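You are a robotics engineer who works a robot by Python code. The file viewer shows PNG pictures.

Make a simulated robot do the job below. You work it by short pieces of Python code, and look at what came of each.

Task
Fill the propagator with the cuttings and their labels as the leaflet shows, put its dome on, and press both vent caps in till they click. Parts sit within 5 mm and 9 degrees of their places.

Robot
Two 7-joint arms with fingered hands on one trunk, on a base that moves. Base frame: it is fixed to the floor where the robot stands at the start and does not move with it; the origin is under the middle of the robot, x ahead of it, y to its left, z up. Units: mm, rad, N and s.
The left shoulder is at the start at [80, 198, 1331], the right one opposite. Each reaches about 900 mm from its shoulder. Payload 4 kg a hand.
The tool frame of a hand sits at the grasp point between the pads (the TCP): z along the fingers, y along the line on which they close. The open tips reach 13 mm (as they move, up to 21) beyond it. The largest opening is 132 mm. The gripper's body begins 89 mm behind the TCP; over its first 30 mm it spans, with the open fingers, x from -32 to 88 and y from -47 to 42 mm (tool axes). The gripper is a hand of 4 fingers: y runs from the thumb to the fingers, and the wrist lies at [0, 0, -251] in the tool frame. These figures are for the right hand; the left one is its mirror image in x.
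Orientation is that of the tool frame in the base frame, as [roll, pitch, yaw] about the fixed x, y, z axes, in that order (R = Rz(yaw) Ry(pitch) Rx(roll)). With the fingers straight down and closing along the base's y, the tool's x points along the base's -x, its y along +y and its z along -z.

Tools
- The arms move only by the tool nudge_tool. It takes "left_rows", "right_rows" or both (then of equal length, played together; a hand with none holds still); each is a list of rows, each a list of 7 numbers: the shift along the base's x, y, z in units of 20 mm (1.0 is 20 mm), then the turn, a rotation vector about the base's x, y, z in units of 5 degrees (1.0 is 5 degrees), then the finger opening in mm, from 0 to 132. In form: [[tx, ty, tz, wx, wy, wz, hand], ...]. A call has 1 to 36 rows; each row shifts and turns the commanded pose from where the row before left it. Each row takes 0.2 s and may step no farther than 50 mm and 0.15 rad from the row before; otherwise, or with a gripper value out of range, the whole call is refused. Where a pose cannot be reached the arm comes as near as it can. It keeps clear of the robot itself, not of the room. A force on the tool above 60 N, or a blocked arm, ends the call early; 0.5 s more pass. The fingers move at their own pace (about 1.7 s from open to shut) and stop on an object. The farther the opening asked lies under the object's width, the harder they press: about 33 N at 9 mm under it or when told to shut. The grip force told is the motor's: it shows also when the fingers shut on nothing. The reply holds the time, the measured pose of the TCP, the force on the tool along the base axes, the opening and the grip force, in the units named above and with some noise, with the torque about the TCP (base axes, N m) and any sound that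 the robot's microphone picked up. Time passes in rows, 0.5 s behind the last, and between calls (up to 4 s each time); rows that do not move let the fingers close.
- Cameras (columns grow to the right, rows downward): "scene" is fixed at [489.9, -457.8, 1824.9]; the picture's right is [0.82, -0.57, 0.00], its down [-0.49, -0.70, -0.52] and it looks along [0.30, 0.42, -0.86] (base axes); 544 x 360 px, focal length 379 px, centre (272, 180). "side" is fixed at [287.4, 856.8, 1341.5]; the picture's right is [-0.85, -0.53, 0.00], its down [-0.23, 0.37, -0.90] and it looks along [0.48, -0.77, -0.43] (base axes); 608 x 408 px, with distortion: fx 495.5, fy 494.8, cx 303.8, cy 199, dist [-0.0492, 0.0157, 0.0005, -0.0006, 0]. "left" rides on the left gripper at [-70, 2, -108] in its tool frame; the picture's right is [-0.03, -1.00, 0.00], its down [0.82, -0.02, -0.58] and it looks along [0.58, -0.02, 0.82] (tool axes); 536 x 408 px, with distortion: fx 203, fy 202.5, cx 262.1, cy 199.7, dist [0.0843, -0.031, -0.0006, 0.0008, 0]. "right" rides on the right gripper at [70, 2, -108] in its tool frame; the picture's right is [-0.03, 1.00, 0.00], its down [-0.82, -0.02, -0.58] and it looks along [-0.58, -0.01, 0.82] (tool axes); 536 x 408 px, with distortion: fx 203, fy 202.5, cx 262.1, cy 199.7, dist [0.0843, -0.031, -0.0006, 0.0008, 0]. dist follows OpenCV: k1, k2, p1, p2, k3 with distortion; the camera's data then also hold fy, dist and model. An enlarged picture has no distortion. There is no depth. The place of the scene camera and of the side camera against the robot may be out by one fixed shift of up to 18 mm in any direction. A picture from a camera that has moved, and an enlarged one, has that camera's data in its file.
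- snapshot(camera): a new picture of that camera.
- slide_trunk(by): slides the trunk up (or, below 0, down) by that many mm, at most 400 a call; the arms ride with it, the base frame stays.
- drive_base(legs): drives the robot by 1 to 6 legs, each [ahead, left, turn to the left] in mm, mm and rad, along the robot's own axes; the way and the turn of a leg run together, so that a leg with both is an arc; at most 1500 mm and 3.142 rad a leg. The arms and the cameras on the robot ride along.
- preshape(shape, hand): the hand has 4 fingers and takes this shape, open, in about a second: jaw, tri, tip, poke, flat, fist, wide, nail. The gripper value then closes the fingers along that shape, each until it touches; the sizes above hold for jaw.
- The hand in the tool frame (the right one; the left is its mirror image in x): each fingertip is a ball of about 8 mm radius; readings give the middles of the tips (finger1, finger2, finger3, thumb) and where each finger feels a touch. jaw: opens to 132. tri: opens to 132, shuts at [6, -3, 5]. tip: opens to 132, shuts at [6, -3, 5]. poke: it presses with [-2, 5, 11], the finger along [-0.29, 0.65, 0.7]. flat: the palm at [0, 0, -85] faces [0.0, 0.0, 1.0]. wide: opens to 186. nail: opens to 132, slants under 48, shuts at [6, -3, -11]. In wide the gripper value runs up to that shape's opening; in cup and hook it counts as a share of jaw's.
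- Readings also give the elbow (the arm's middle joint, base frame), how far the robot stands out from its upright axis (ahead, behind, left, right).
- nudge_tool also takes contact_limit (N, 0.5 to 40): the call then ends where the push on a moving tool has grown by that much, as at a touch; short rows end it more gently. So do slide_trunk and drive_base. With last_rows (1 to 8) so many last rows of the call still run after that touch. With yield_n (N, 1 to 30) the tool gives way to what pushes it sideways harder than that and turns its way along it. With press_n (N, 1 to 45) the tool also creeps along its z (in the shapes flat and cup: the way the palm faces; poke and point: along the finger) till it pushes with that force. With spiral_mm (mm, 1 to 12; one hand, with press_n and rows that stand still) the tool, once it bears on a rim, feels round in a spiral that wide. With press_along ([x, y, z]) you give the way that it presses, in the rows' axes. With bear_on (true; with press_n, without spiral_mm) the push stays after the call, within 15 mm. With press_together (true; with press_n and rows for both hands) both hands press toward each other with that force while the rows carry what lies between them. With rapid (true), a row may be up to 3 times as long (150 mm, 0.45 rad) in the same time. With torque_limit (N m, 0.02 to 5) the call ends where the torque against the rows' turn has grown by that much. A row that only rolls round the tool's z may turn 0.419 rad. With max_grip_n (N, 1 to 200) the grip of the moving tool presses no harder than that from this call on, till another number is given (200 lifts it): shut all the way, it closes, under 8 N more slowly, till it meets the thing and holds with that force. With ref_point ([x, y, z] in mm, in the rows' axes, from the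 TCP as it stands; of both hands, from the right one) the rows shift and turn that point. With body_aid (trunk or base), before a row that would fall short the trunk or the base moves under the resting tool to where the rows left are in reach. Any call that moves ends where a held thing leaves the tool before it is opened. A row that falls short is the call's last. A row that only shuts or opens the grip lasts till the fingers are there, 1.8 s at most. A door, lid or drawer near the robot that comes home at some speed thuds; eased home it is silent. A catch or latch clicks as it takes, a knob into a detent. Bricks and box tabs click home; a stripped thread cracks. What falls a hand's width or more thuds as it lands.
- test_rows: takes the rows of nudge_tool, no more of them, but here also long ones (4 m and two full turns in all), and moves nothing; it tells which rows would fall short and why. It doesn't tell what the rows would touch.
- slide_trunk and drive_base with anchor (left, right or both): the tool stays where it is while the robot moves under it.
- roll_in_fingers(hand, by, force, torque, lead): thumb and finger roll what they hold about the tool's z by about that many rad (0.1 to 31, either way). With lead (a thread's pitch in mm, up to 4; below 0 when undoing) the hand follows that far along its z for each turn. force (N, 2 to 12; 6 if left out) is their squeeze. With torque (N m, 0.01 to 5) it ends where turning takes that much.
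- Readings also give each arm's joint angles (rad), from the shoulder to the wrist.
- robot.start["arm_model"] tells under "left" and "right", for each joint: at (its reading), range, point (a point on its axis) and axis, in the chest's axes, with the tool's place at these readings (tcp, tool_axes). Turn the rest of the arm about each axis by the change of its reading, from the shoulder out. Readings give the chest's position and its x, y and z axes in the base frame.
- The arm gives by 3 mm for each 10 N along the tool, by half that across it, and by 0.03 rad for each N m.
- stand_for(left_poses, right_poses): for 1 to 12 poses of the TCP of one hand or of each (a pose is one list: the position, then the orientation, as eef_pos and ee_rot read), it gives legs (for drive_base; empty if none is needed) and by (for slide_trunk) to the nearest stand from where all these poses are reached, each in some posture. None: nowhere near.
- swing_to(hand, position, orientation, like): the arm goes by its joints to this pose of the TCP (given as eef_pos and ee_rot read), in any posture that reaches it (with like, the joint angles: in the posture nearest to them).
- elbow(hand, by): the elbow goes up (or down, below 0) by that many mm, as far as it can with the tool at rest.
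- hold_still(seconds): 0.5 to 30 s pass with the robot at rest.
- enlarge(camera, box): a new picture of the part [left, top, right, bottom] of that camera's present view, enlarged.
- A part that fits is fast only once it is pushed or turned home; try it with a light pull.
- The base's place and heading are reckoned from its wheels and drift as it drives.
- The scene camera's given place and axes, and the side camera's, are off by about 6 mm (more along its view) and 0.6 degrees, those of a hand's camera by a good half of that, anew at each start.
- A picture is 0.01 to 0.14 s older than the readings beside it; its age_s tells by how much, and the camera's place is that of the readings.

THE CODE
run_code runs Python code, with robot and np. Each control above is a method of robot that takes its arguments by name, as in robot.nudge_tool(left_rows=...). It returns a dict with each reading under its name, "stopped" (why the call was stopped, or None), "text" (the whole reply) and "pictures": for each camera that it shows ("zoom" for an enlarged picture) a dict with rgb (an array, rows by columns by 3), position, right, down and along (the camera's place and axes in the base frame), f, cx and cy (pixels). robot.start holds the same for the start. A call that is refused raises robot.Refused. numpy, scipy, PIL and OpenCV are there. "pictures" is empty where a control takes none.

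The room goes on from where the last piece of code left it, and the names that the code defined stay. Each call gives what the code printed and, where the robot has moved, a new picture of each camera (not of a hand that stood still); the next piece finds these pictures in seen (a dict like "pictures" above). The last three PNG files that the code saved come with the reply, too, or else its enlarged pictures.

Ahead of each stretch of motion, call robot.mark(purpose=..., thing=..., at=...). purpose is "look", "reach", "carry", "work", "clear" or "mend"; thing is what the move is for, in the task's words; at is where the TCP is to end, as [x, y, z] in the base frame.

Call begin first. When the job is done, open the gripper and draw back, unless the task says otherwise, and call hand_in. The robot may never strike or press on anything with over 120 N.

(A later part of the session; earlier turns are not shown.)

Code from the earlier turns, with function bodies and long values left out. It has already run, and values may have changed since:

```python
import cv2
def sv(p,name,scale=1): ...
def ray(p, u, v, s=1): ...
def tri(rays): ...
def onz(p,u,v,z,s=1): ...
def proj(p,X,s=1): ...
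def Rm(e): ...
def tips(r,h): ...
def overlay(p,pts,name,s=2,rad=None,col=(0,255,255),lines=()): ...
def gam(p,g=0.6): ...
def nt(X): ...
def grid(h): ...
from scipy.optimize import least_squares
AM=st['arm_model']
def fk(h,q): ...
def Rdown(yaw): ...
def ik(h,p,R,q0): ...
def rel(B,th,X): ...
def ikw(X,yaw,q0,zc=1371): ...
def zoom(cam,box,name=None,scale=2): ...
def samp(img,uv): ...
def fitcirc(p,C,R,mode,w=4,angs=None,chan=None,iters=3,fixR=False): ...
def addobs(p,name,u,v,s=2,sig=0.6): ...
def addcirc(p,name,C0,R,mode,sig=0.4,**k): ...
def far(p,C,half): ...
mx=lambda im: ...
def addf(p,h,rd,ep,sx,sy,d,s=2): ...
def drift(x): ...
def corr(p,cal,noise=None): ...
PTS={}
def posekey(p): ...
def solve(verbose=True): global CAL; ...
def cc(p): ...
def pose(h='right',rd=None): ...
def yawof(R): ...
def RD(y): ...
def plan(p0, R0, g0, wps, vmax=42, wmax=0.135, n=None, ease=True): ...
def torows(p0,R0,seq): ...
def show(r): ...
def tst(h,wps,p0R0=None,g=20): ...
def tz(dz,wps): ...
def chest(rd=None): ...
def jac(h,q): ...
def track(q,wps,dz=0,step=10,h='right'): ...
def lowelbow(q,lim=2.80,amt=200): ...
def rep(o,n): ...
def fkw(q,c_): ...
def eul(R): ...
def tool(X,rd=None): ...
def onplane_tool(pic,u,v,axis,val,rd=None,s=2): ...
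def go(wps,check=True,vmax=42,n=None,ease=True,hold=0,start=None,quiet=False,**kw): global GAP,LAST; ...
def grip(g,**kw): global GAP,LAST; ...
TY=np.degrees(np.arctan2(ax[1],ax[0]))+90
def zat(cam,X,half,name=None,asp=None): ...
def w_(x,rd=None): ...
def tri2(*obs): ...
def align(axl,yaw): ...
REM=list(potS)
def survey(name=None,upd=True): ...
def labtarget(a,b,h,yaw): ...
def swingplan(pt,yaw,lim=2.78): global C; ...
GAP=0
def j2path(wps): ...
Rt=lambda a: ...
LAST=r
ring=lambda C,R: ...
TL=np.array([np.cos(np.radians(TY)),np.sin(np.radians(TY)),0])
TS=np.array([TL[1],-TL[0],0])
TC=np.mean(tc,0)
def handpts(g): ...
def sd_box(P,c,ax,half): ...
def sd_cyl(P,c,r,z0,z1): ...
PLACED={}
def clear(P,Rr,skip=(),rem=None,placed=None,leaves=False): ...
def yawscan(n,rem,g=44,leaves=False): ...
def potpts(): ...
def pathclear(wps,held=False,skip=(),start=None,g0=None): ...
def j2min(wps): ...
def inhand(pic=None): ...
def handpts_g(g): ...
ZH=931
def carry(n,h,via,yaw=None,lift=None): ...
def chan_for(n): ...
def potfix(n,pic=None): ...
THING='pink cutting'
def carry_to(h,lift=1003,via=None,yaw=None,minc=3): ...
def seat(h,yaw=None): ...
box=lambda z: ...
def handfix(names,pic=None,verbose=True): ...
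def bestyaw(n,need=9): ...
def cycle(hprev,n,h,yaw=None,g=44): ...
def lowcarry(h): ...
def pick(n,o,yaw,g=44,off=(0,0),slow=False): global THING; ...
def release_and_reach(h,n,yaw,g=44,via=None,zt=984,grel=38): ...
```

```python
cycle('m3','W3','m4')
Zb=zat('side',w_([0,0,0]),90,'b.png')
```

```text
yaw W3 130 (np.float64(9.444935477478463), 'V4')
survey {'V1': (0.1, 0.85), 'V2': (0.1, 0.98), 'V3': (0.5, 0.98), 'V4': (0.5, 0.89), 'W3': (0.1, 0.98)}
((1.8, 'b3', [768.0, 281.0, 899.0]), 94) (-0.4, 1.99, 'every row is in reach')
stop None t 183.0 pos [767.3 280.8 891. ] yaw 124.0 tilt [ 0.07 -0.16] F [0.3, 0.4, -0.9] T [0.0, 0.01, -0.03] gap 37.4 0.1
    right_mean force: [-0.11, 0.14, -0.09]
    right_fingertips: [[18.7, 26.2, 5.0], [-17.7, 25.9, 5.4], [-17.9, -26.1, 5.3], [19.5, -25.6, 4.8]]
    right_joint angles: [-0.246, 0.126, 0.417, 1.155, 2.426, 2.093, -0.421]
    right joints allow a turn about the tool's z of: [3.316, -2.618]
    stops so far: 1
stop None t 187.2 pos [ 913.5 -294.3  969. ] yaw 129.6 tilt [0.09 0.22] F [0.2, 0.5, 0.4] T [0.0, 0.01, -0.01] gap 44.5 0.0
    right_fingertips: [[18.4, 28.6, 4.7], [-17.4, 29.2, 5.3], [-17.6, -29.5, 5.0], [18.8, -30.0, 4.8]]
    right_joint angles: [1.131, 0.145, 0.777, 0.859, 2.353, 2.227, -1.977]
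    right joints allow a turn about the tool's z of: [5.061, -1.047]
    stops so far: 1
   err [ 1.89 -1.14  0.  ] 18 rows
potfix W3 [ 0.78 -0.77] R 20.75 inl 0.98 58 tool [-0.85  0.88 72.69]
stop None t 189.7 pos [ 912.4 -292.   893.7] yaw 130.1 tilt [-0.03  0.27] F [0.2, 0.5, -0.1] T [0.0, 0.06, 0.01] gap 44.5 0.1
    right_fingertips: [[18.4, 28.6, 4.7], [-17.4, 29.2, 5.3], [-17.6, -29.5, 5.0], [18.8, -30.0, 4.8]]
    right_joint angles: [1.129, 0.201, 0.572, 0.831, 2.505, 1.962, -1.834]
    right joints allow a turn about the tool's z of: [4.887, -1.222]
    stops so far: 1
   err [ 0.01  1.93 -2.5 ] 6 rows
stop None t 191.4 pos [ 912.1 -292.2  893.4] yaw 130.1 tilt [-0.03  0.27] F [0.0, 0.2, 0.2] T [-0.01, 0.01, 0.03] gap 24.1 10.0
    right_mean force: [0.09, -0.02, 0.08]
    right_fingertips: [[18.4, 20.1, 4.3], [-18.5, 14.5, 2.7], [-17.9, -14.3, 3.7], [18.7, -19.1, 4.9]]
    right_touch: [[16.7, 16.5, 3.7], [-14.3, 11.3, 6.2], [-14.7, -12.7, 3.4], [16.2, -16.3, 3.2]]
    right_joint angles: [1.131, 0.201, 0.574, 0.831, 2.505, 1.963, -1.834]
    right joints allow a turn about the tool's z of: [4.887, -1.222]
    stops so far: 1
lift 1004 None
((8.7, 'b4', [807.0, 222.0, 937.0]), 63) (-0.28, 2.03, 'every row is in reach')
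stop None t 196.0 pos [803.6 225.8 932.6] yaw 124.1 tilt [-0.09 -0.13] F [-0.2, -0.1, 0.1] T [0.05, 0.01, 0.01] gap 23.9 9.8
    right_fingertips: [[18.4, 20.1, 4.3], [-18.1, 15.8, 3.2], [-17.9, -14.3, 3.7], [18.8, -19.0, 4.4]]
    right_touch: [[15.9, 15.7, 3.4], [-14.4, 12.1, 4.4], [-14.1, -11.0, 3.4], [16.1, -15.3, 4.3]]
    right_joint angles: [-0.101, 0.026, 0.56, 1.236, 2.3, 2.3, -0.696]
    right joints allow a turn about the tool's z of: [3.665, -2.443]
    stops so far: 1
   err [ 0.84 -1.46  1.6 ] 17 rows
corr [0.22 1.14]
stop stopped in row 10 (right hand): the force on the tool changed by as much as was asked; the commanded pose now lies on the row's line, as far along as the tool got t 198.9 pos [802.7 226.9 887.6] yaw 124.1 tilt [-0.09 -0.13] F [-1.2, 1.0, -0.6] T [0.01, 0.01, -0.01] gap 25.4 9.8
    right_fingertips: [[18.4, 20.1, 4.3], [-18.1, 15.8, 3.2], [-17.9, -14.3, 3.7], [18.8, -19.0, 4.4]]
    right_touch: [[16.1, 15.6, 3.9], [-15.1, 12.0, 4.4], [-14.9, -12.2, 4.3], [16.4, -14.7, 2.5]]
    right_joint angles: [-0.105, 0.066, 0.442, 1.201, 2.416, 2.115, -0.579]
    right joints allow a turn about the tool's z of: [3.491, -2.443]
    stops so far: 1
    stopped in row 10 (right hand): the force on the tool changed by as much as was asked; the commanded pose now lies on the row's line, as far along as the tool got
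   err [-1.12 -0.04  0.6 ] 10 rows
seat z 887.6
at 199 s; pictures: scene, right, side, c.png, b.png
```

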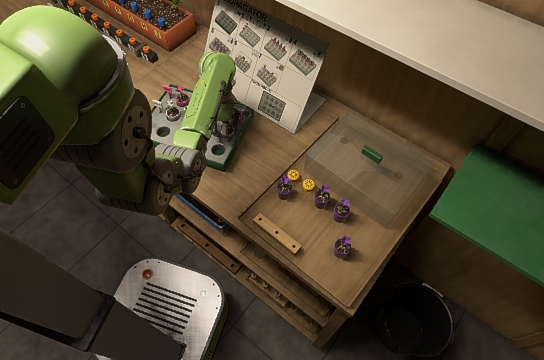

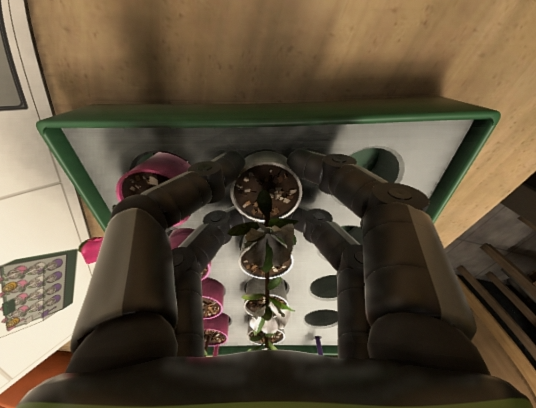

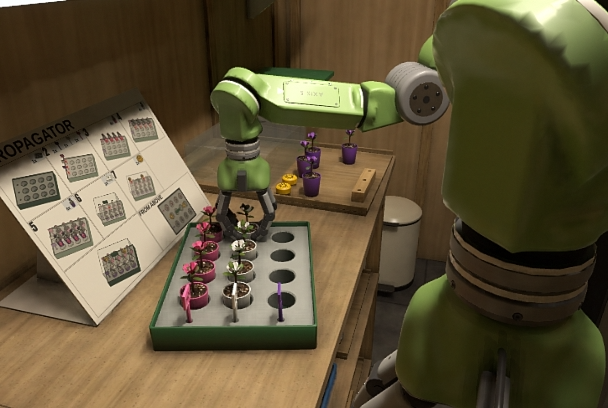

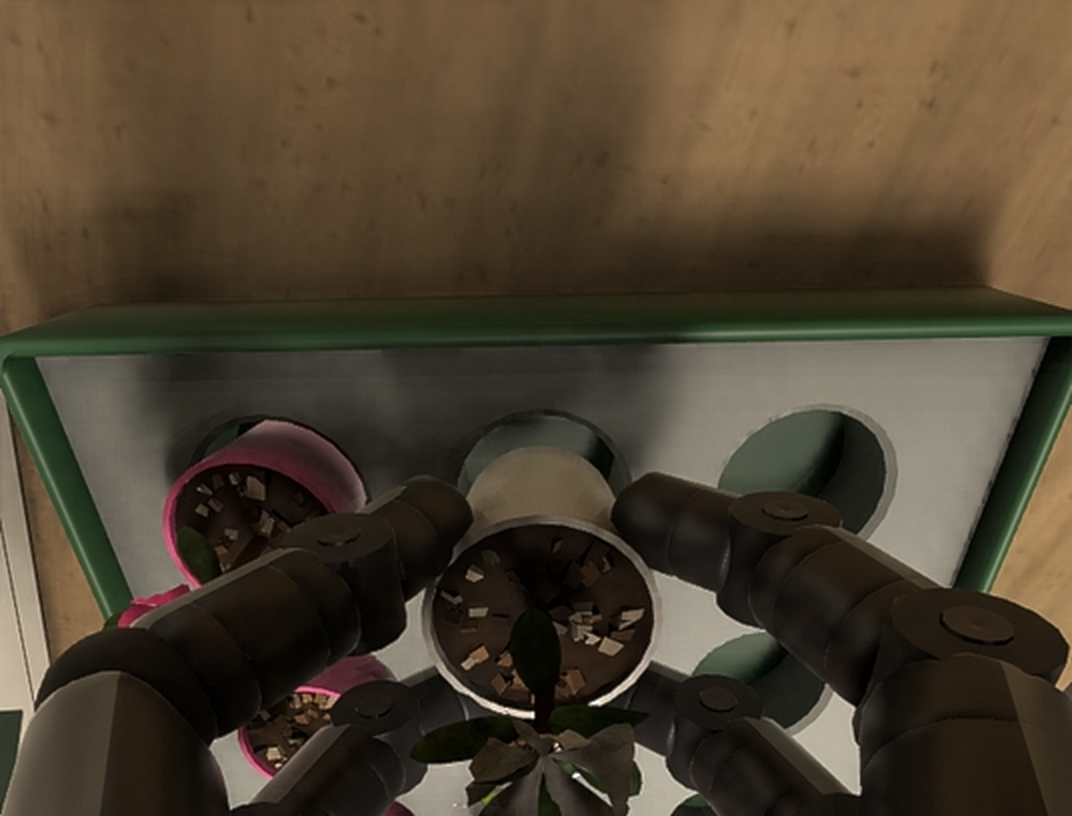

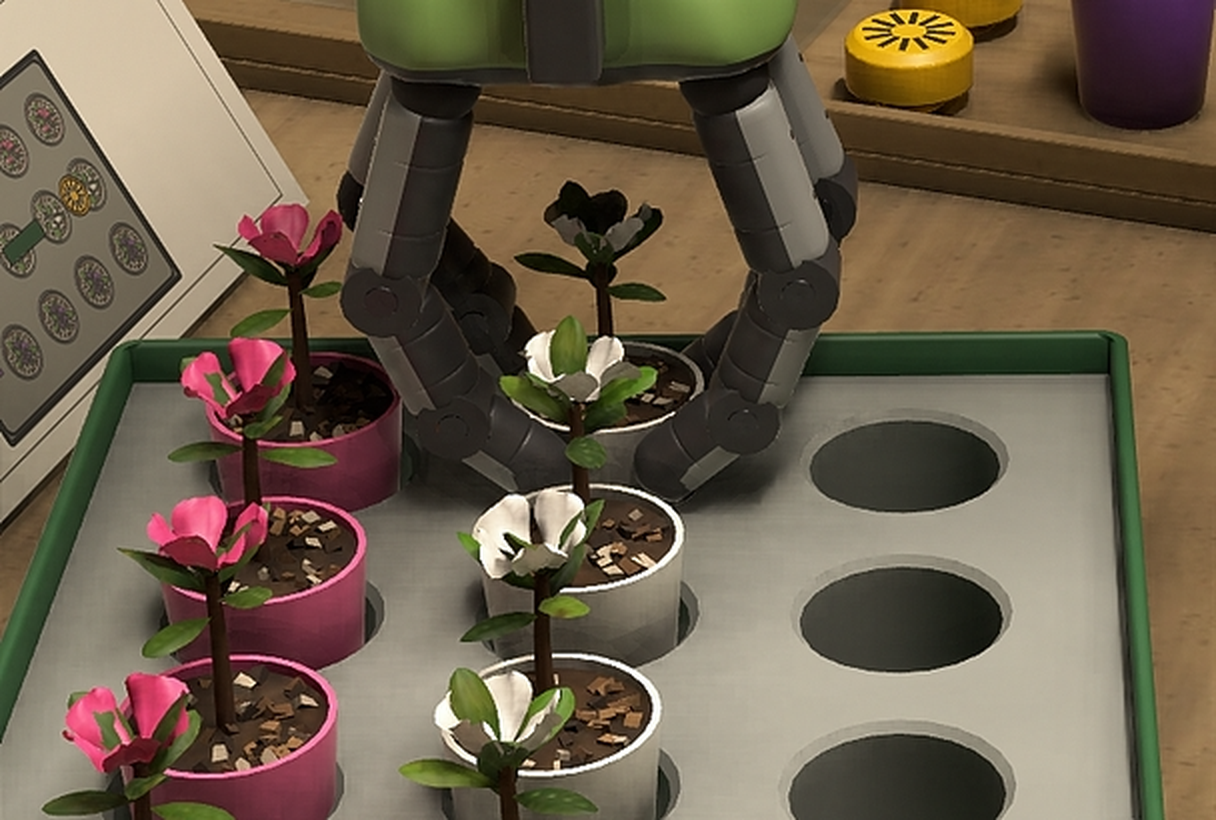

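```python
_grip0=grip
def grip(g,**kw):
    global LAST,GAP
    if g>20 and pose()[0][2]<890.5:
        r=robot.nudge_tool(right_rows=[[0,0,0.03,0,0,0,g],[0,0,0.06,0,0,0,g]],**kw); LAST=r; GAP=g; show(r); return r
    return _grip0(g,**kw)
def pick(n,o,yaw,g=44,off=(0,0),slow=False):
    global THING
    THING={'P':'pink','W':'white','V':'purple'}[n[0]]+' cutting'
    c=np.r_[o[0][:2]+off,896.8]; assert o[2]>0.65 and np.linalg.norm(o[0][:2]-PTS[n][:2])<4.5 and abs(o[1]-20.9)<0.9
    r=go([(c+[0,0,52],yaw,g),(c+[0,0,12],yaw,g),(c,yaw,g)],vmax=12 if slow else 20)
    assert not r['stopped'] and abs(r['right_contact_force'][2])<3 and 'right_touch' not in r['text']
    r=grip(0,max_grip_n=10)
    assert 19<r['right_finger_gap']<31 and r['text'].split('right_touch:')[1].split('\n')[0].count('[')==5
    REM.remove(n)
cycle('m4','V1','f1')
Zb=zat('side',w_([0,0,0]),90,'b.png')
```

```text
yaw V1 123.90875720042004 (np.float64(38.80252377755299), 'dome')
survey {'V1': (0.1, 0.9), 'V2': (0.1, 0.96), 'V3': (0.5, 0.96), 'V4': (0.6, 0.92)}
((2.0, 'b4', [803.0, 227.0, 893.0]), 75) (-0.43, 1.5, 'every row is in reach')
stop None t 200.6 pos [803.  227.  891.7] yaw 124.1 tilt [-0.03 -0.23] F [-0.8, -0.2, -0.2] T [0.0, -0.01, 0.02] gap 30.9 0.0
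    right_fingertips: [[17.5, 24.6, 5.1], [-17.8, 19.4, 3.8], [-17.9, -18.7, 4.0], [18.8, -22.9, 3.3]]
    right_touch: [-, [-14.4, 13.3, 4.3], -, -]
    right_joint angles: [-0.105, 0.065, 0.447, 1.203, 2.409, 2.124, -0.585]
    right joints allow a turn about the tool's z of: [3.491, -2.443]
    stops so far: 1
stop None t 203.3 pos [827.8 -41.2 967.8] yaw 123.7 tilt [0.08 0.26] F [-0.5, 0.0, 0.3] T [-0.04, 0.05, 0.01] gap 42.7 0.1
    right_fingertips: [[18.1, 30.4, 4.9], [-18.1, 30.3, 5.0], [-18.9, -30.6, 5.1], [17.6, -30.1, 4.3]]
    right_joint angles: [0.571, -0.426, 0.927, 1.417, 2.182, 2.475, -1.484]
    right joints allow a turn about the tool's z of: [4.712, -1.745]
    stops so far: 1
   err [-0.45  1.17 -1.2 ] 10 rows
potfix V1 [ 0.16 -1.  ] R 20.63 inl 1.00 50 tool [ 2.36  0.95 71.47]
stop None t 205.0 pos [828.4 -43.8 897. ] yaw 124.0 tilt [-0.1   0.21] F [-0.9, -0.1, -0.9] T [0.03, 0.01, -0.03] gap 42.7 0.0
    right_fingertips: [[18.1, 30.4, 4.9], [-18.1, 30.3, 5.0], [-18.9, -30.6, 5.1], [17.6, -30.1, 4.3]]
    right_joint angles: [0.578, -0.333, 0.691, 1.398, 2.375, 2.189, -1.302]
    right joints allow a turn about the tool's z of: [4.363, -1.745]
    stops so far: 1
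   err [-0.01 -0.43  0.2 ] 6 rows
stop None t 206.3 pos [828.4 -43.7 896.9] yaw 124.0 tilt [-0.1   0.21] F [0.1, 0.8, -0.1] T [0.01, -0.01, 0.0] gap 21.4 10.1
    right_mean force: [0.17, 0.07, -0.14]
    right_fingertips: [[18.3, 19.9, 4.8], [-17.9, 20.2, 5.2], [-17.8, -18.0, 5.0], [19.0, -16.6, 4.4]]
    right_touch: [[13.6, 15.6, 4.9], [-15.4, 16.5, 4.3], [-14.0, -14.3, 4.1], [15.0, -12.6, 4.3]]
    right_joint angles: [0.578, -0.335, 0.691, 1.4, 2.377, 2.189, -1.302]
    right joints allow a turn about the tool's z of: [4.363, -1.745]
    stops so far: 1
lift 952 None
((9.5, 'm1', [644.0, 346.0, 936.0]), 115) (-0.4, 1.41, 'every row is in reach')
stop None t 210.3 pos [642.3 351.2 932.1] yaw 124.0 tilt [ 0.08 -0.29] F [0.4, 0.8, -0.5] T [-0.02, 0.0, -0.04] gap 21.3 10.2
    right_fingertips: [[17.5, 19.0, 5.0], [-18.6, 18.6, 5.1], [-17.8, -18.0, 5.0], [19.7, -15.7, 4.8]]
    right_touch: [[14.9, 15.6, 3.3], [-15.3, 14.4, 3.8], [-14.9, -13.5, 3.8], [16.5, -12.8, 3.3]]
    right_joint angles: [-0.574, 0.106, 0.466, 1.246, 2.299, 2.297, -0.222]
    right joints allow a turn about the tool's z of: [3.142, -2.967]
    stops so far: 1
   err [0.92 1.23 1.1 ] 14 rows
   f2 [0.62 0.12] 21.25 1.0 60
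corr [ 0.26 -1.94]
stop stopped in row 10 (right hand): the force on the tool changed by as much as was asked; the commanded pose now lies on the row's line, as far along as the tool got t 213.1 pos [643.6 347.2 890.8] yaw 123.7 tilt [-0.01 -0.15] F [0.3, -0.1, -0.7] T [-0.01, 0.02, 0.0] gap 21.4 9.6
    right_fingertips: [[17.5, 19.0, 5.0], [-18.6, 18.6, 5.1], [-17.8, -18.0, 5.0], [19.0, -16.8, 5.5]]
    right_touch: [[14.9, 14.4, 4.5], [-14.4, 14.6, 3.8], [-15.5, -13.9, 3.5], [15.0, -13.3, 4.2]]
    right_joint angles: [-0.569, 0.131, 0.368, 1.218, 2.409, 2.128, -0.115]
    right joints allow a turn about the tool's z of: [3.142, -2.967]
    stops so far: 1
    stopped in row 10 (right hand): the force on the tool changed by as much as was asked; the commanded pose now lies on the row's line, as far along as the tool got
   err [ 1.04 -2.06  3.8 ] 10 rows
seat z 890.8
at 213 s; pictures: scene, right, side, c.png, b.png
```

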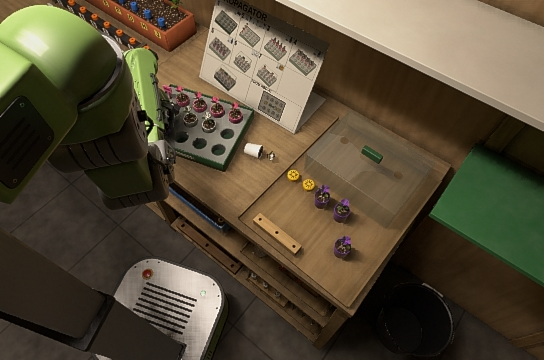

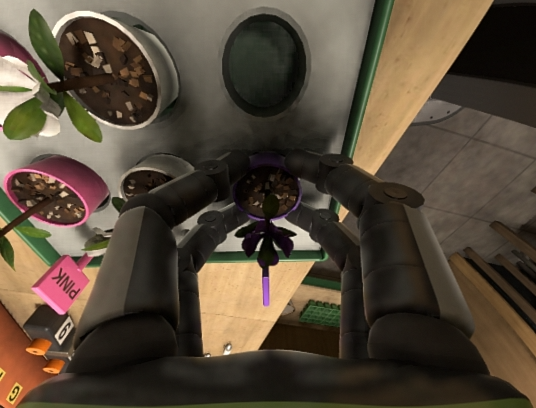

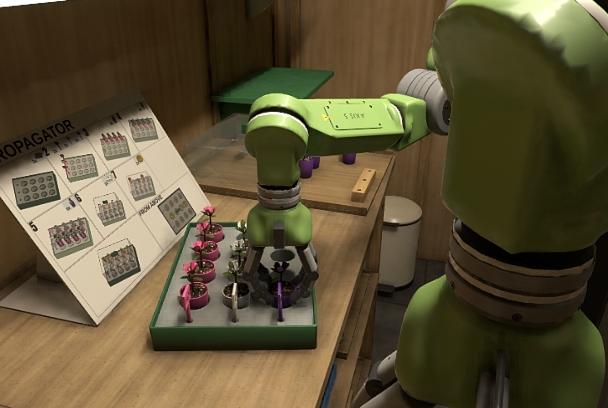

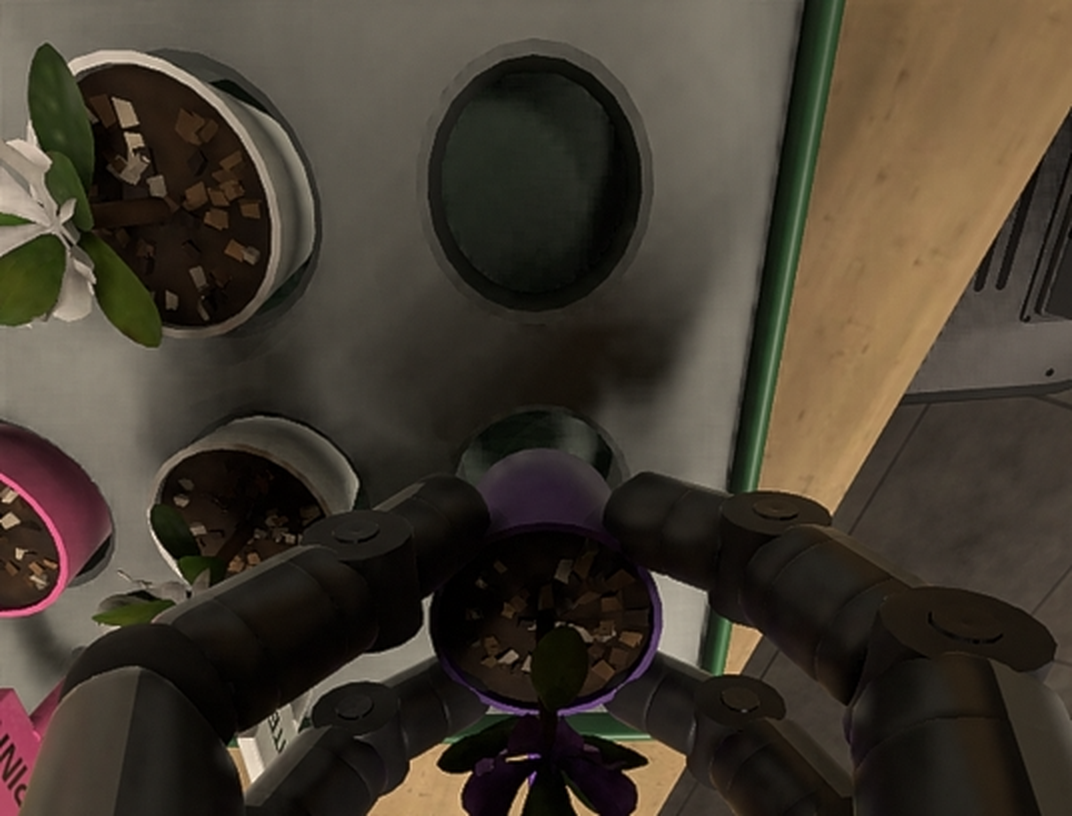

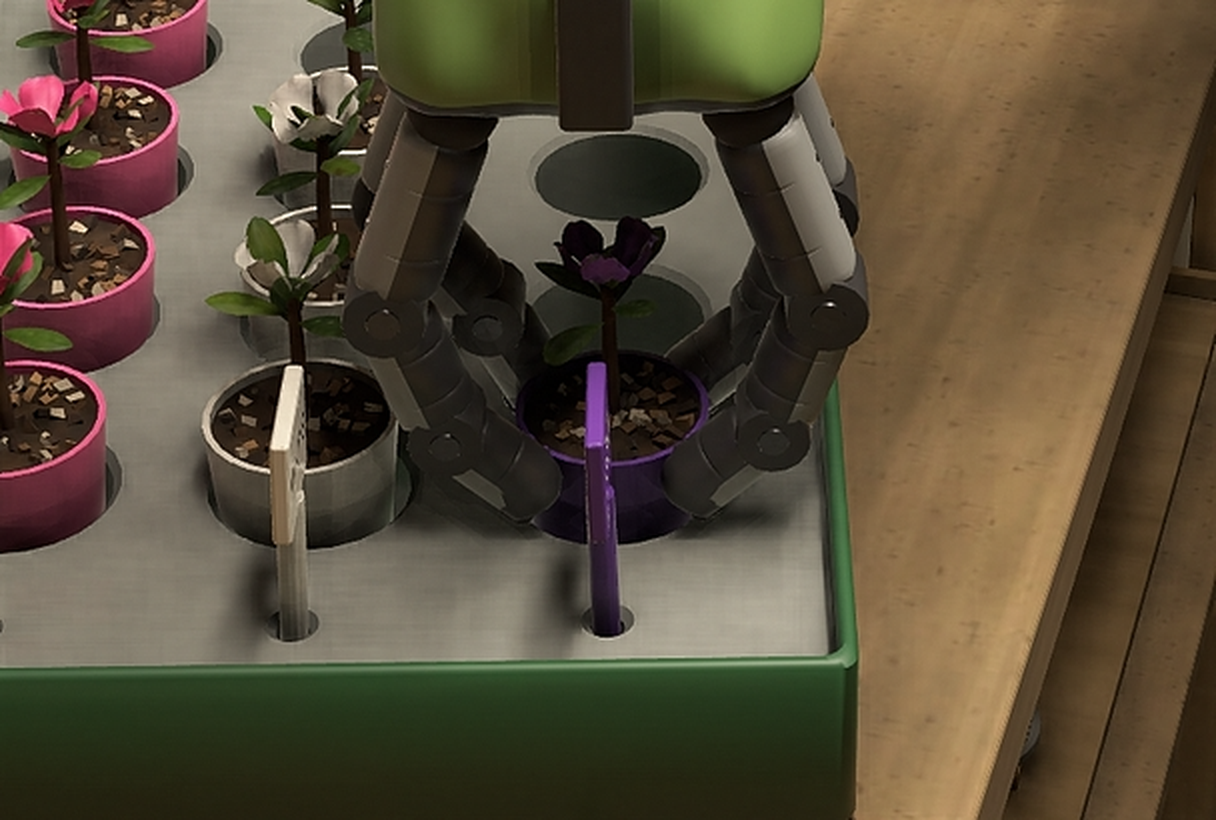

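```python
Zw_s=zoom('scene',[228,130,288,170],'a.png'); Za=zoom('scene',[160,75,320,195],'b.png'); Zb=zoom('side',[180,170,330,300],'c.png')
del PLACED['m4']
```

```text
at 213 s; pictures: a.png, b.png, c.png
```

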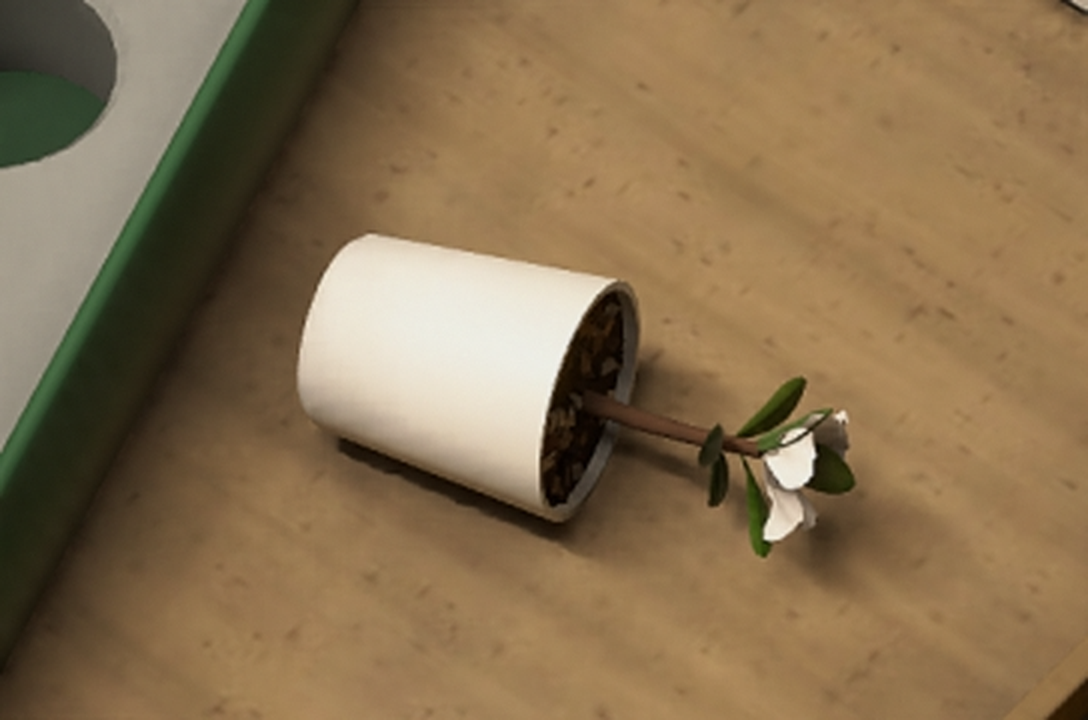

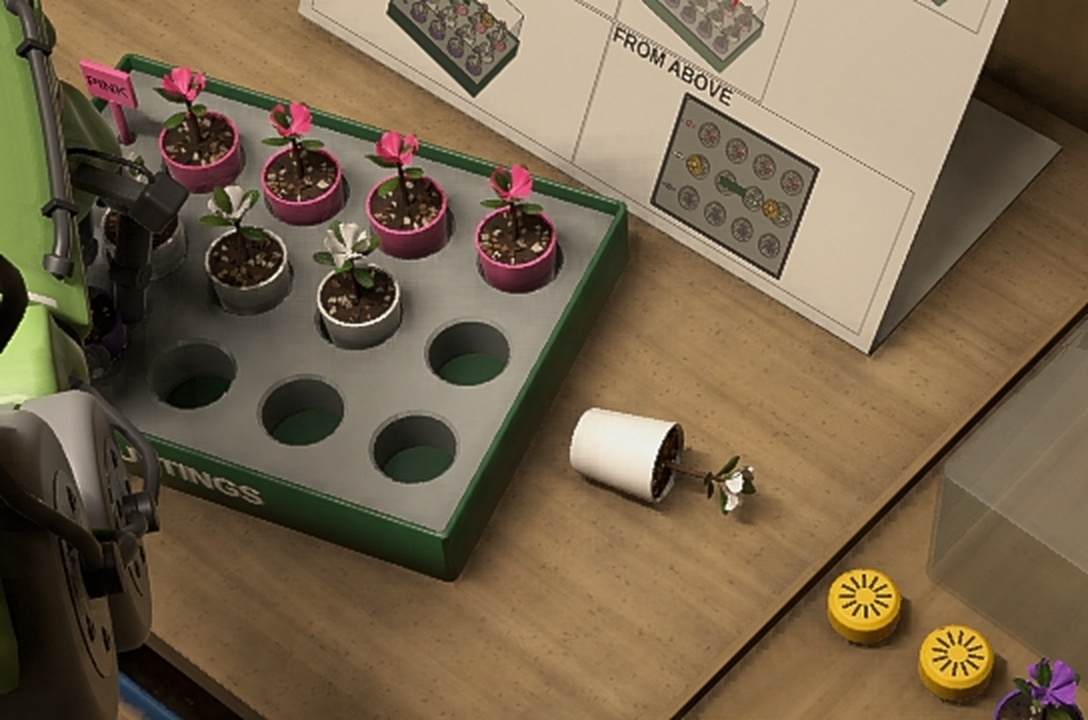

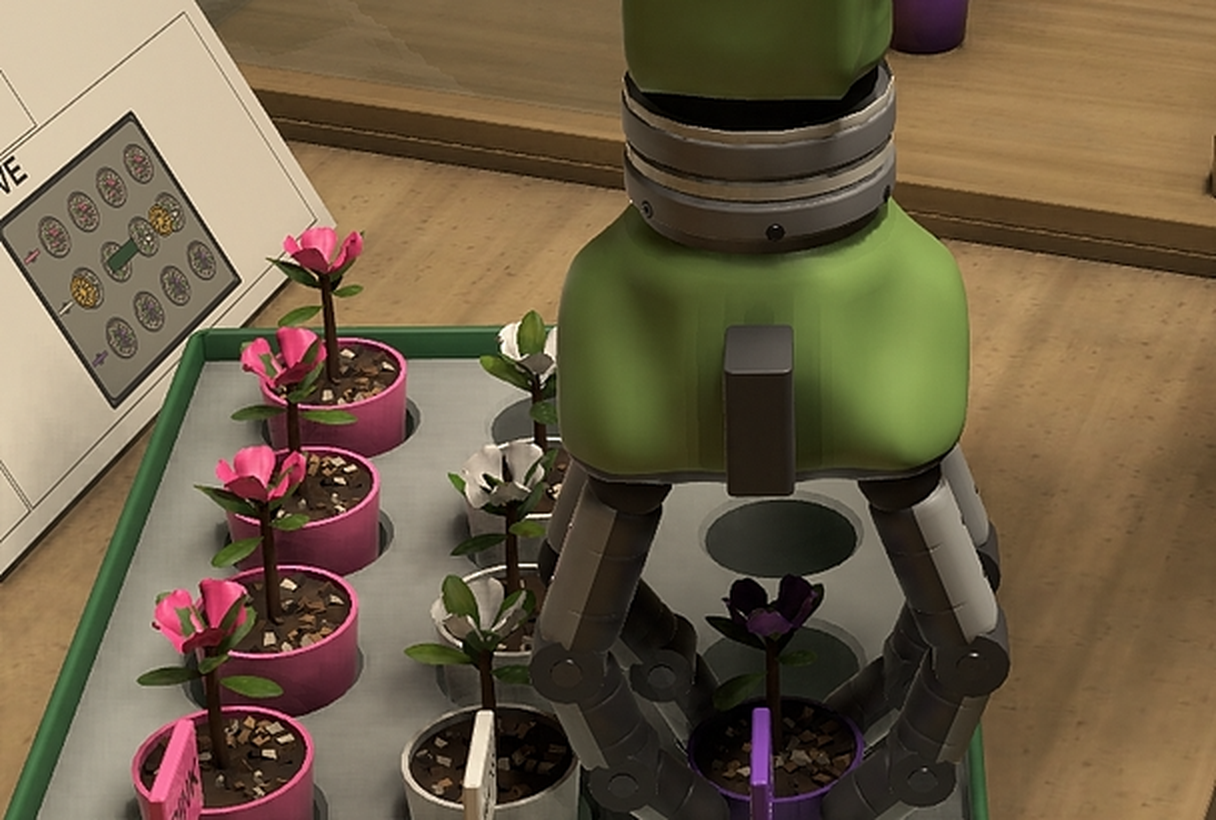

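```python
S=robot.snapshot(camera='scene')['pictures']['scene']; Sd=robot.snapshot(camera='side')['pictures']['side']; Rr=robot.snapshot(camera='right')['pictures']['right']
from PIL import Image
for n_,p_ in (('s.png',S),('sd.png',Sd),('r.png',Rr)):
    im=Image.fromarray(p_['rgb']); im.resize((im.width*2,im.height*2),Image.LANCZOS).save(n_)
```

```text
at 213 s; pictures: s.png, sd.png, r.png
```

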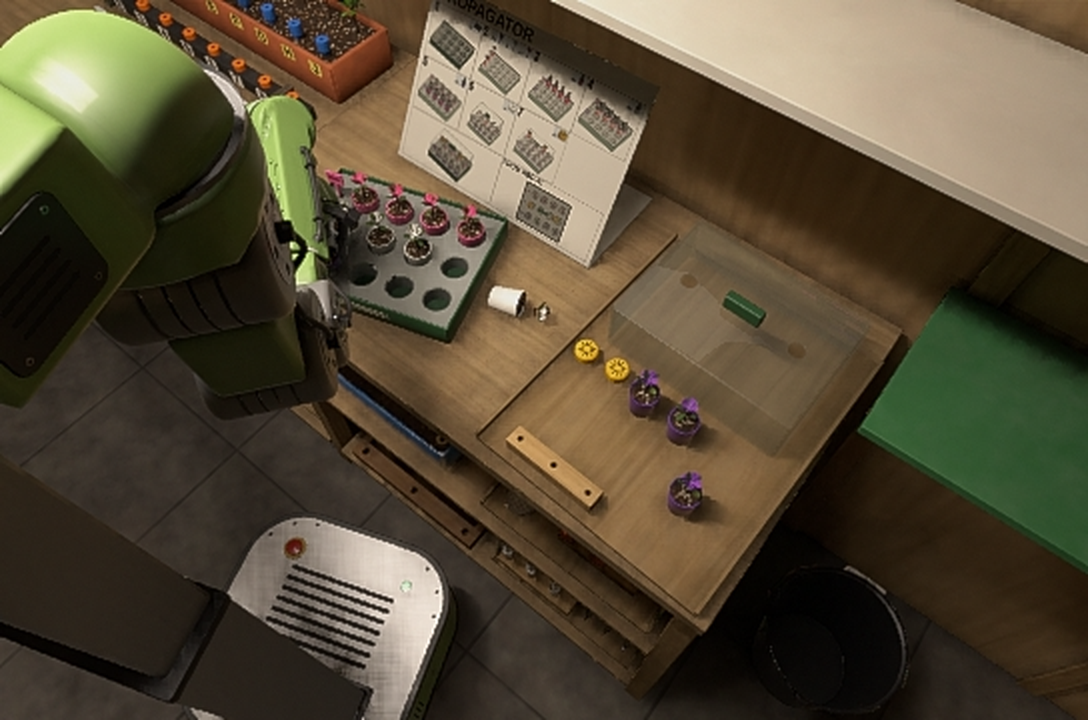

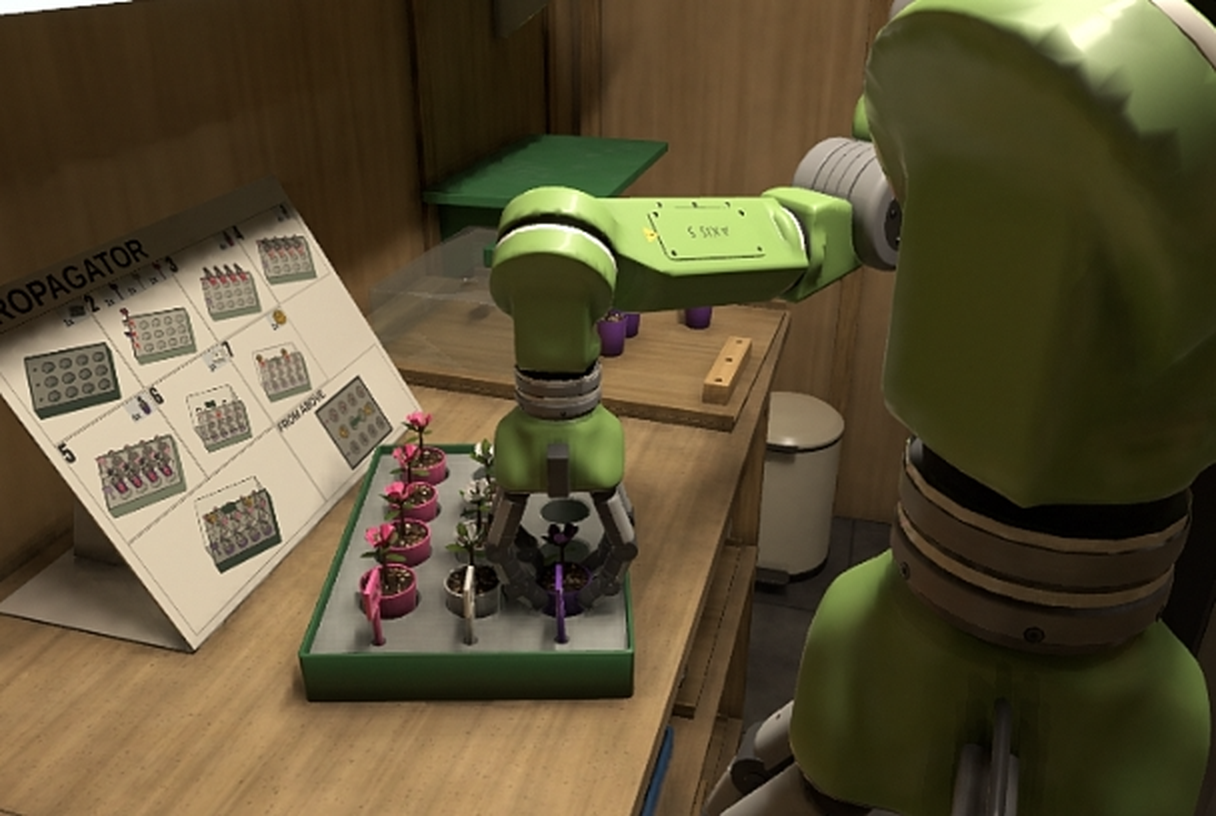

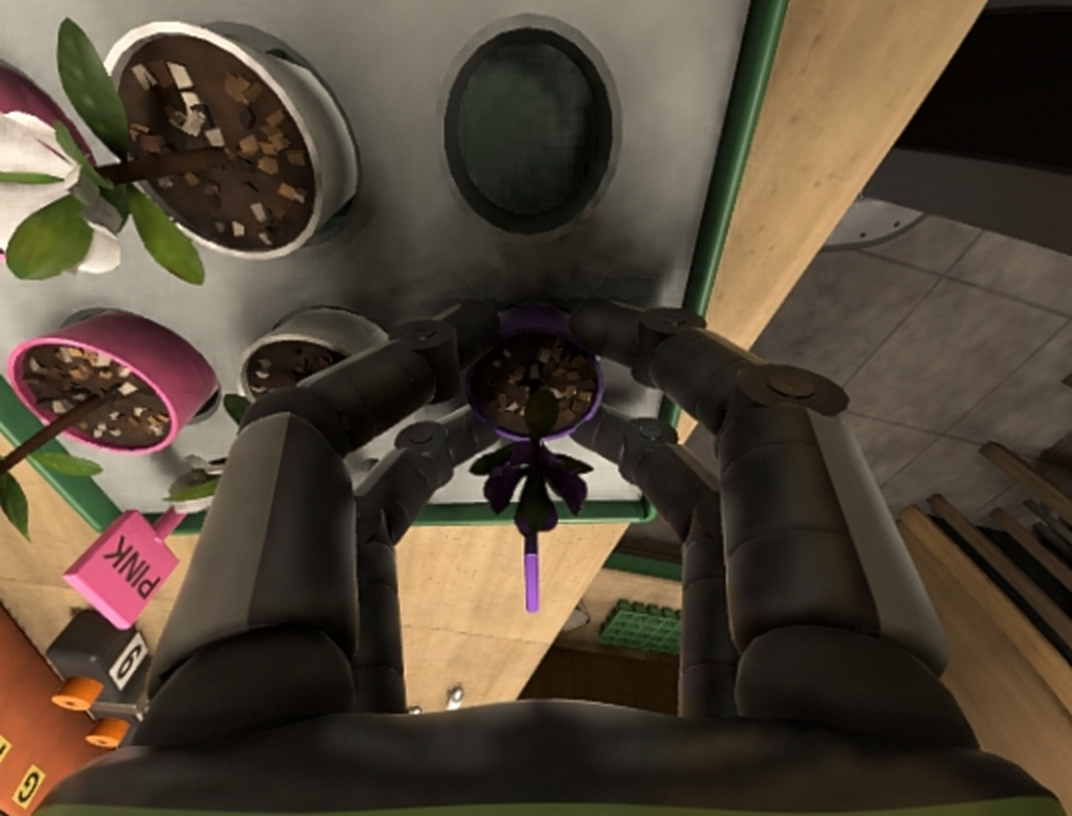

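```python
grip=_grip0
Zw=zoom('scene',[225,125,300,175],'zw.png',2)
Zt=zoom('scene',[165,75,300,175],'zt.png',2)
print(Zw['rgb'].shape, LAST['text'])
```

```text
(360, 544, 3) time_s: 213.1
left_eef_pos: [303.3, 645.0, 1058.0]
left_ee_rot: [3.14, -0.002, -1.436]
left_contact_force: [0.2, -0.1, -0.7]
left_ft_torque: [-0.02, 0.01, -0.02]
left_finger_gap: 132.1
left_grip_force: 0.0
left_shape: jaw
left_fingertips: [[-18.1, 74.6, 5.1], [18.4, 74.2, 4.5], [18.5, -73.9, 5.1], [-18.1, -73.7, 4.7]]
left_joint angles: [0.796, -0.391, 1.445, 0.918, 2.08, 2.595, -2.361]
left_elbow: [261.5, 349.2, 1226.4]
right_eef_pos: [643.6, 347.2, 890.8]
right_ee_rot: [3.14, -0.002, -0.982]
right_contact_force: [0.3, -0.1, -0.7]
right_ft_torque: [-0.01, 0.02, 0.0]
right_finger_gap: 21.4
right_grip_force: 9.6
right_shape: tip
right_fingertips: [[17.5, 19.0, 5.0], [-18.6, 18.6, 5.1], [-17.8, -18.0, 5.0], [19.0, -16.8, 5.5]]
right_touch: [[14.9, 14.4, 4.5], [-14.4, 14.6, 3.8], [-15.5, -13.9, 3.5], [15.0, -13.3, 4.2]]
right_joint angles: [-0.569, 0.131, 0.368, 1.218, 2.409, 2.128, -0.115]
right_elbow: [533.0, 61.7, 1131.9]
right joints allow a turn about the tool's z of: [3.142, -2.967]
trunk travel left (down, up): [-841.0, -1.0]
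robot x, y, heading: [305.0, 45.3, 0.635]
stands out: [514.0, 275.0, 570.0, 290.0]
chest position: [303.9, 47.3, 1431.9]
chest axes: [[0.8029, 0.5961, -0.0022], [-0.5961, 0.8029, -0.0013], [0.001, 0.0024, 1.0]]
stops so far: 1
stopped in row 10 (right hand): the force on the tool changed by as much as was asked; the commanded pose now lies on the row's line, as far along as the tool got
at 213 s; pictures: zw.png, zt.png
```

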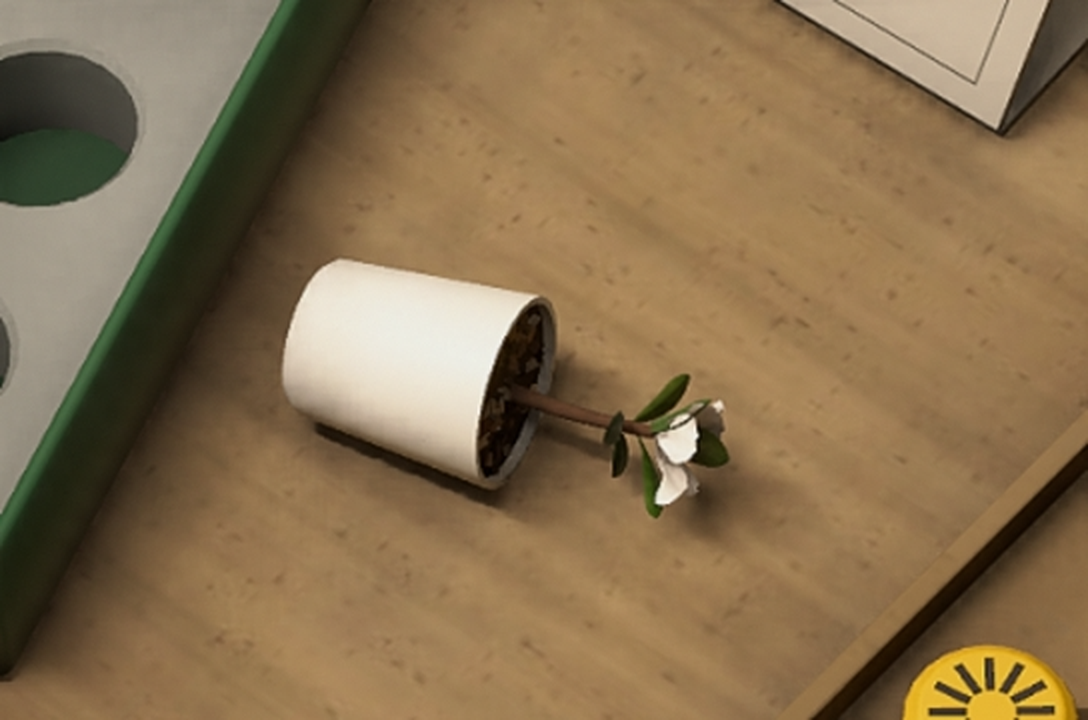

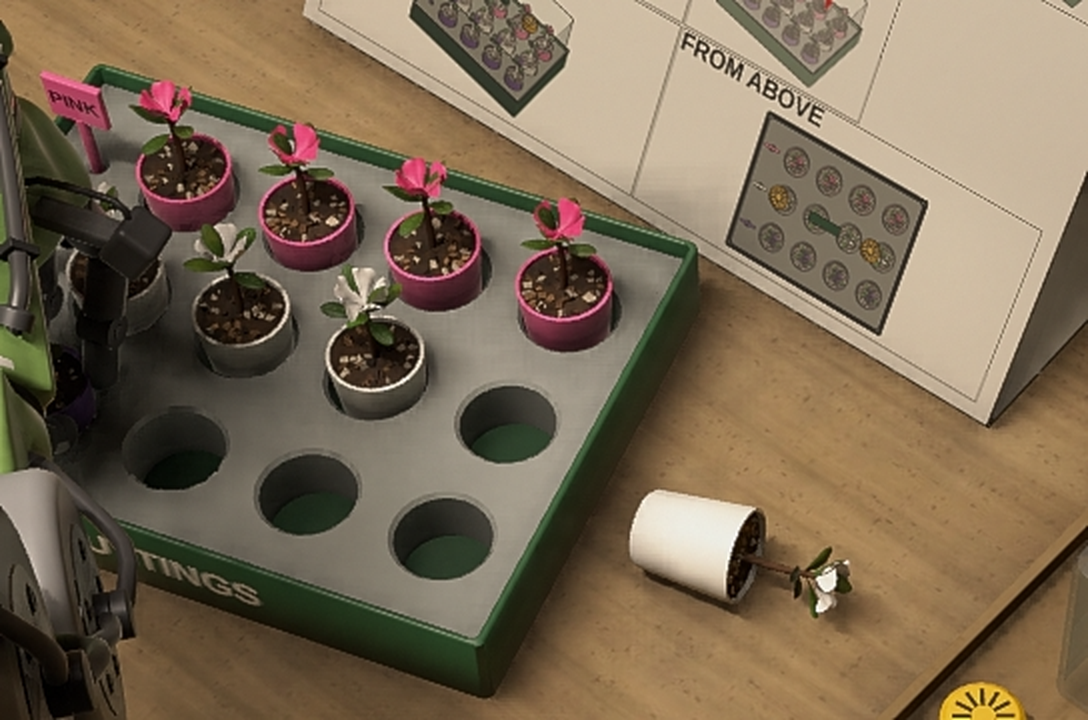

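```python
Z=np.array([0,0,1.]); q=cc(Zw)
def potcirc(B,a,s,R,n=60):
    e1=np.cross(a,Z); e1/=np.linalg.norm(e1); e2=np.cross(e1,a); t=np.linspace(0,2*np.pi,n)
    return B+a*s+R*(np.cos(t)[:,None]*e1+np.sin(t)[:,None]*e2)
im=Zw['rgb'].astype(float)
mask=((im[...,2]>150)&(im[...,0]>170)).astype(np.uint8); mask[:,:130]=0; mask[:,290:]=0; mask[:110]=0
cs,_=cv2.findContours(mask,cv2.RETR_EXTERNAL,cv2.CHAIN_APPROX_NONE); c=max(cs,key=cv2.contourArea)[:,0].astype(float)+0.5
ZB=839
def model(x,zb=ZB):
    al=np.arctan(3.5/47); a=np.array([np.cos(x[2])*np.cos(al),np.sin(x[2])*np.cos(al),np.sin(al)]); B=np.array([x[0],x[1],zb+18*np.cos(al)]); return B,a
def res(x):
    B,a=model(x,x[3]); P=np.r_[proj(q,potcirc(B,a,0,18)),proj(q,potcirc(B,a,47,21.5))].astype(np.float32); h=cv2.convexHull(P)
    return np.array([cv2.pointPolygonTest(h,(float(u),float(v)),True) for u,v in cpts])-0.5
cpts=np.array([p for p in c if p[0]<232 or (p[0]<262 and p[1]<152)])
cpts=np.r_[cpts,np.array([[556,335],[555,365],[545,410],[527,450],[507,480]])/2]
B0=onz(q,320,335,857,2); T0=onz(q,515,392,860.5,2); print(B0,T0,np.linalg.norm(T0-B0))
for zb in (835,839,843):
    s=least_squares(lambda x:res(np.r_[x,zb]),[B0[0],B0[1],np.arctan2(*(T0-B0)[1::-1])],loss='cauchy',diff_step=None,x_scale=[1,1,0.02],jac=lambda x:np.array([(res(np.r_[x+d,zb])-res(np.r_[x-d,zb]))/(2*d.sum()) for d in np.diag([.1,.1,.003])]).T)
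    print(zb,s.x[:2],np.degrees(s.x[2]),s.cost)
    if zb==839: FB,Fa=model(s.x)
overlay(q,[FB,FB+47*Fa,FB+94*Fa],'zw.png',lines=[potcirc(FB,Fa,0,18),potcirc(FB,Fa,47,21.5)])
S['cam']='scene'; qs=cc(S)
for nm,u,v,z in (('board FL',478,438,852),('board BL',677,234,852),('bench front',400,410,839),('bench front2',460,452,839),('holder L',520,428,872),('holder R',603,497,872),('leaflet',590,262,839)):
    X=onz(qs,u,v,z,2); print(nm,X,nt(X))
print(AM['right']['range']); print('to tray wall',(FB-TC)@TL,(FB-TC)@TS)
```

```text
[827.94 155.12 857.  ] [852.91 116.45 860.5 ] 46.16814391930794
835 [828.27 157.26] -55.962245078389664 244.09803178724655
839 [826.82 154.64] -55.95963705019109 245.27702501860404
843 [825.37 152.01] -55.93722217799329 246.85620381342778
board FL [678.88 -33.72 852.  ] [[  28.43 -220.21  852.  ]]
board BL [1147.9    92.38  852.  ] [[ 514.03 -228.79  852.  ]]
bench front [612.35  74.29 839.  ] [[ -5.62 -98.02 839.  ]]
bench front2 [649.03 -31.89 839.  ] [[   0.25 -210.2   839.  ]]
holder L [730.87 -62.76 872.  ] [[  70.35 -262.51  872.  ]]
holder R [ 764.43 -208.45  872.  ] [[  62.3 -411.8  872. ]]
leaflet [1001.19  135.26  839.  ] [[ 384.91 -147.    839.  ]]
[[-1.8675, 1.8675], [-1.15192, 2.16421], [-0.45379, 1.65806], [0.03491, 2.56563], [-2.86234, 2.86234], [-2.86234, 2.86234], [-3.00197, 3.00197]]
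to tray wall -184.59601575692378 -20.75798640119017
at 213 s; pictures: zw.png
```

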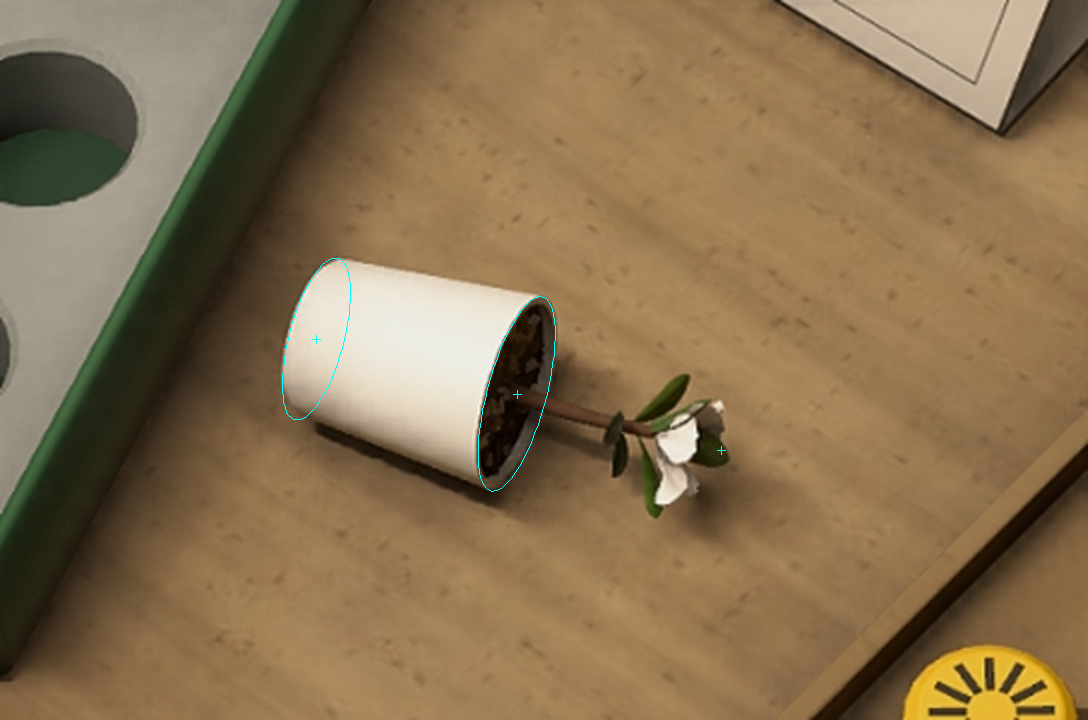

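```python
THETA=np.radians(55)
def Rpot(a,w):
    # tool orientation for a pot with axis a; w = unit vector normal to a, on the side where the wrist lies
    z=-(a*np.cos(THETA)+w*np.sin(THETA)); x=a*np.sin(THETA)-w*np.cos(THETA); return np.c_[x,np.cross(z,x),z]
wup=Z-Fa*(Fa@Z); wup/=np.linalg.norm(wup)
Rp=Rpot(Fa,wup); G=FB+27*Fa+1*wup; Pp=G-5*Rp[:,2]
print(Rp.round(2),Pp)
p,R=pose(); c=PTS['V1']; E=np.r_[(PTS['f4']-75*TL)[:2],0]
d=np.r_[(c-E)[:2],0]; d/=np.linalg.norm(d)
wpA=[([p[0],p[1],931],TY,0),([*(p-34*TL)[:2],955],TY,0),([E[0],E[1],958],TY,0),([*(c-d*18)[:2],950],TY,0),([c[0],c[1],920],TY,0),([c[0],c[1],904],TY,0)]
print(pathclear(wpA,held=True),j2min(wpA))
def wdir(deg): return np.array([np.cos(np.radians(deg)),np.sin(np.radians(deg)),0])
Q=np.array([835,105,ZB+0.])
for wd in (190,200,214,230):
    Rq=Rpot(Z,wdir(wd)); Pq=Q+27*Z+wdir(wd)-5*Rq[:,2]
    wp=[([c[0],c[1],950],TY,44),(Pp+[0,0,80],Rp,60),(Pp,Rp,60),(Pp+[0,0,50],Rp,60),(Pq+[0,0,40],Rq,60),(Pq,Rq,60),(Q+[0,0,48],wd-20,60)]
    try:
        o,t=j2path(wp)
    except Exception as e:
        print(e); continue
    print(wd,t); 
    for x in o[::3]: print('   ',x)
```

```text
[[ 0.48 -0.83 -0.29]
 [-0.71 -0.56  0.42]
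 [-0.51  0.   -0.86]] [843.29 130.27 864.25]
((0.7, 'm1', [644.0, 347.0, 898.0]), 115) (-0.41, 1.4, 'every row is in reach')
the rows must be a list of 1 to 36 entries
the rows must be a list of 1 to 36 entries
the rows must be a list of 1 to 36 entries
the rows must be a list of 1 to 36 entries
at 213 s; pictures: scene, side
```

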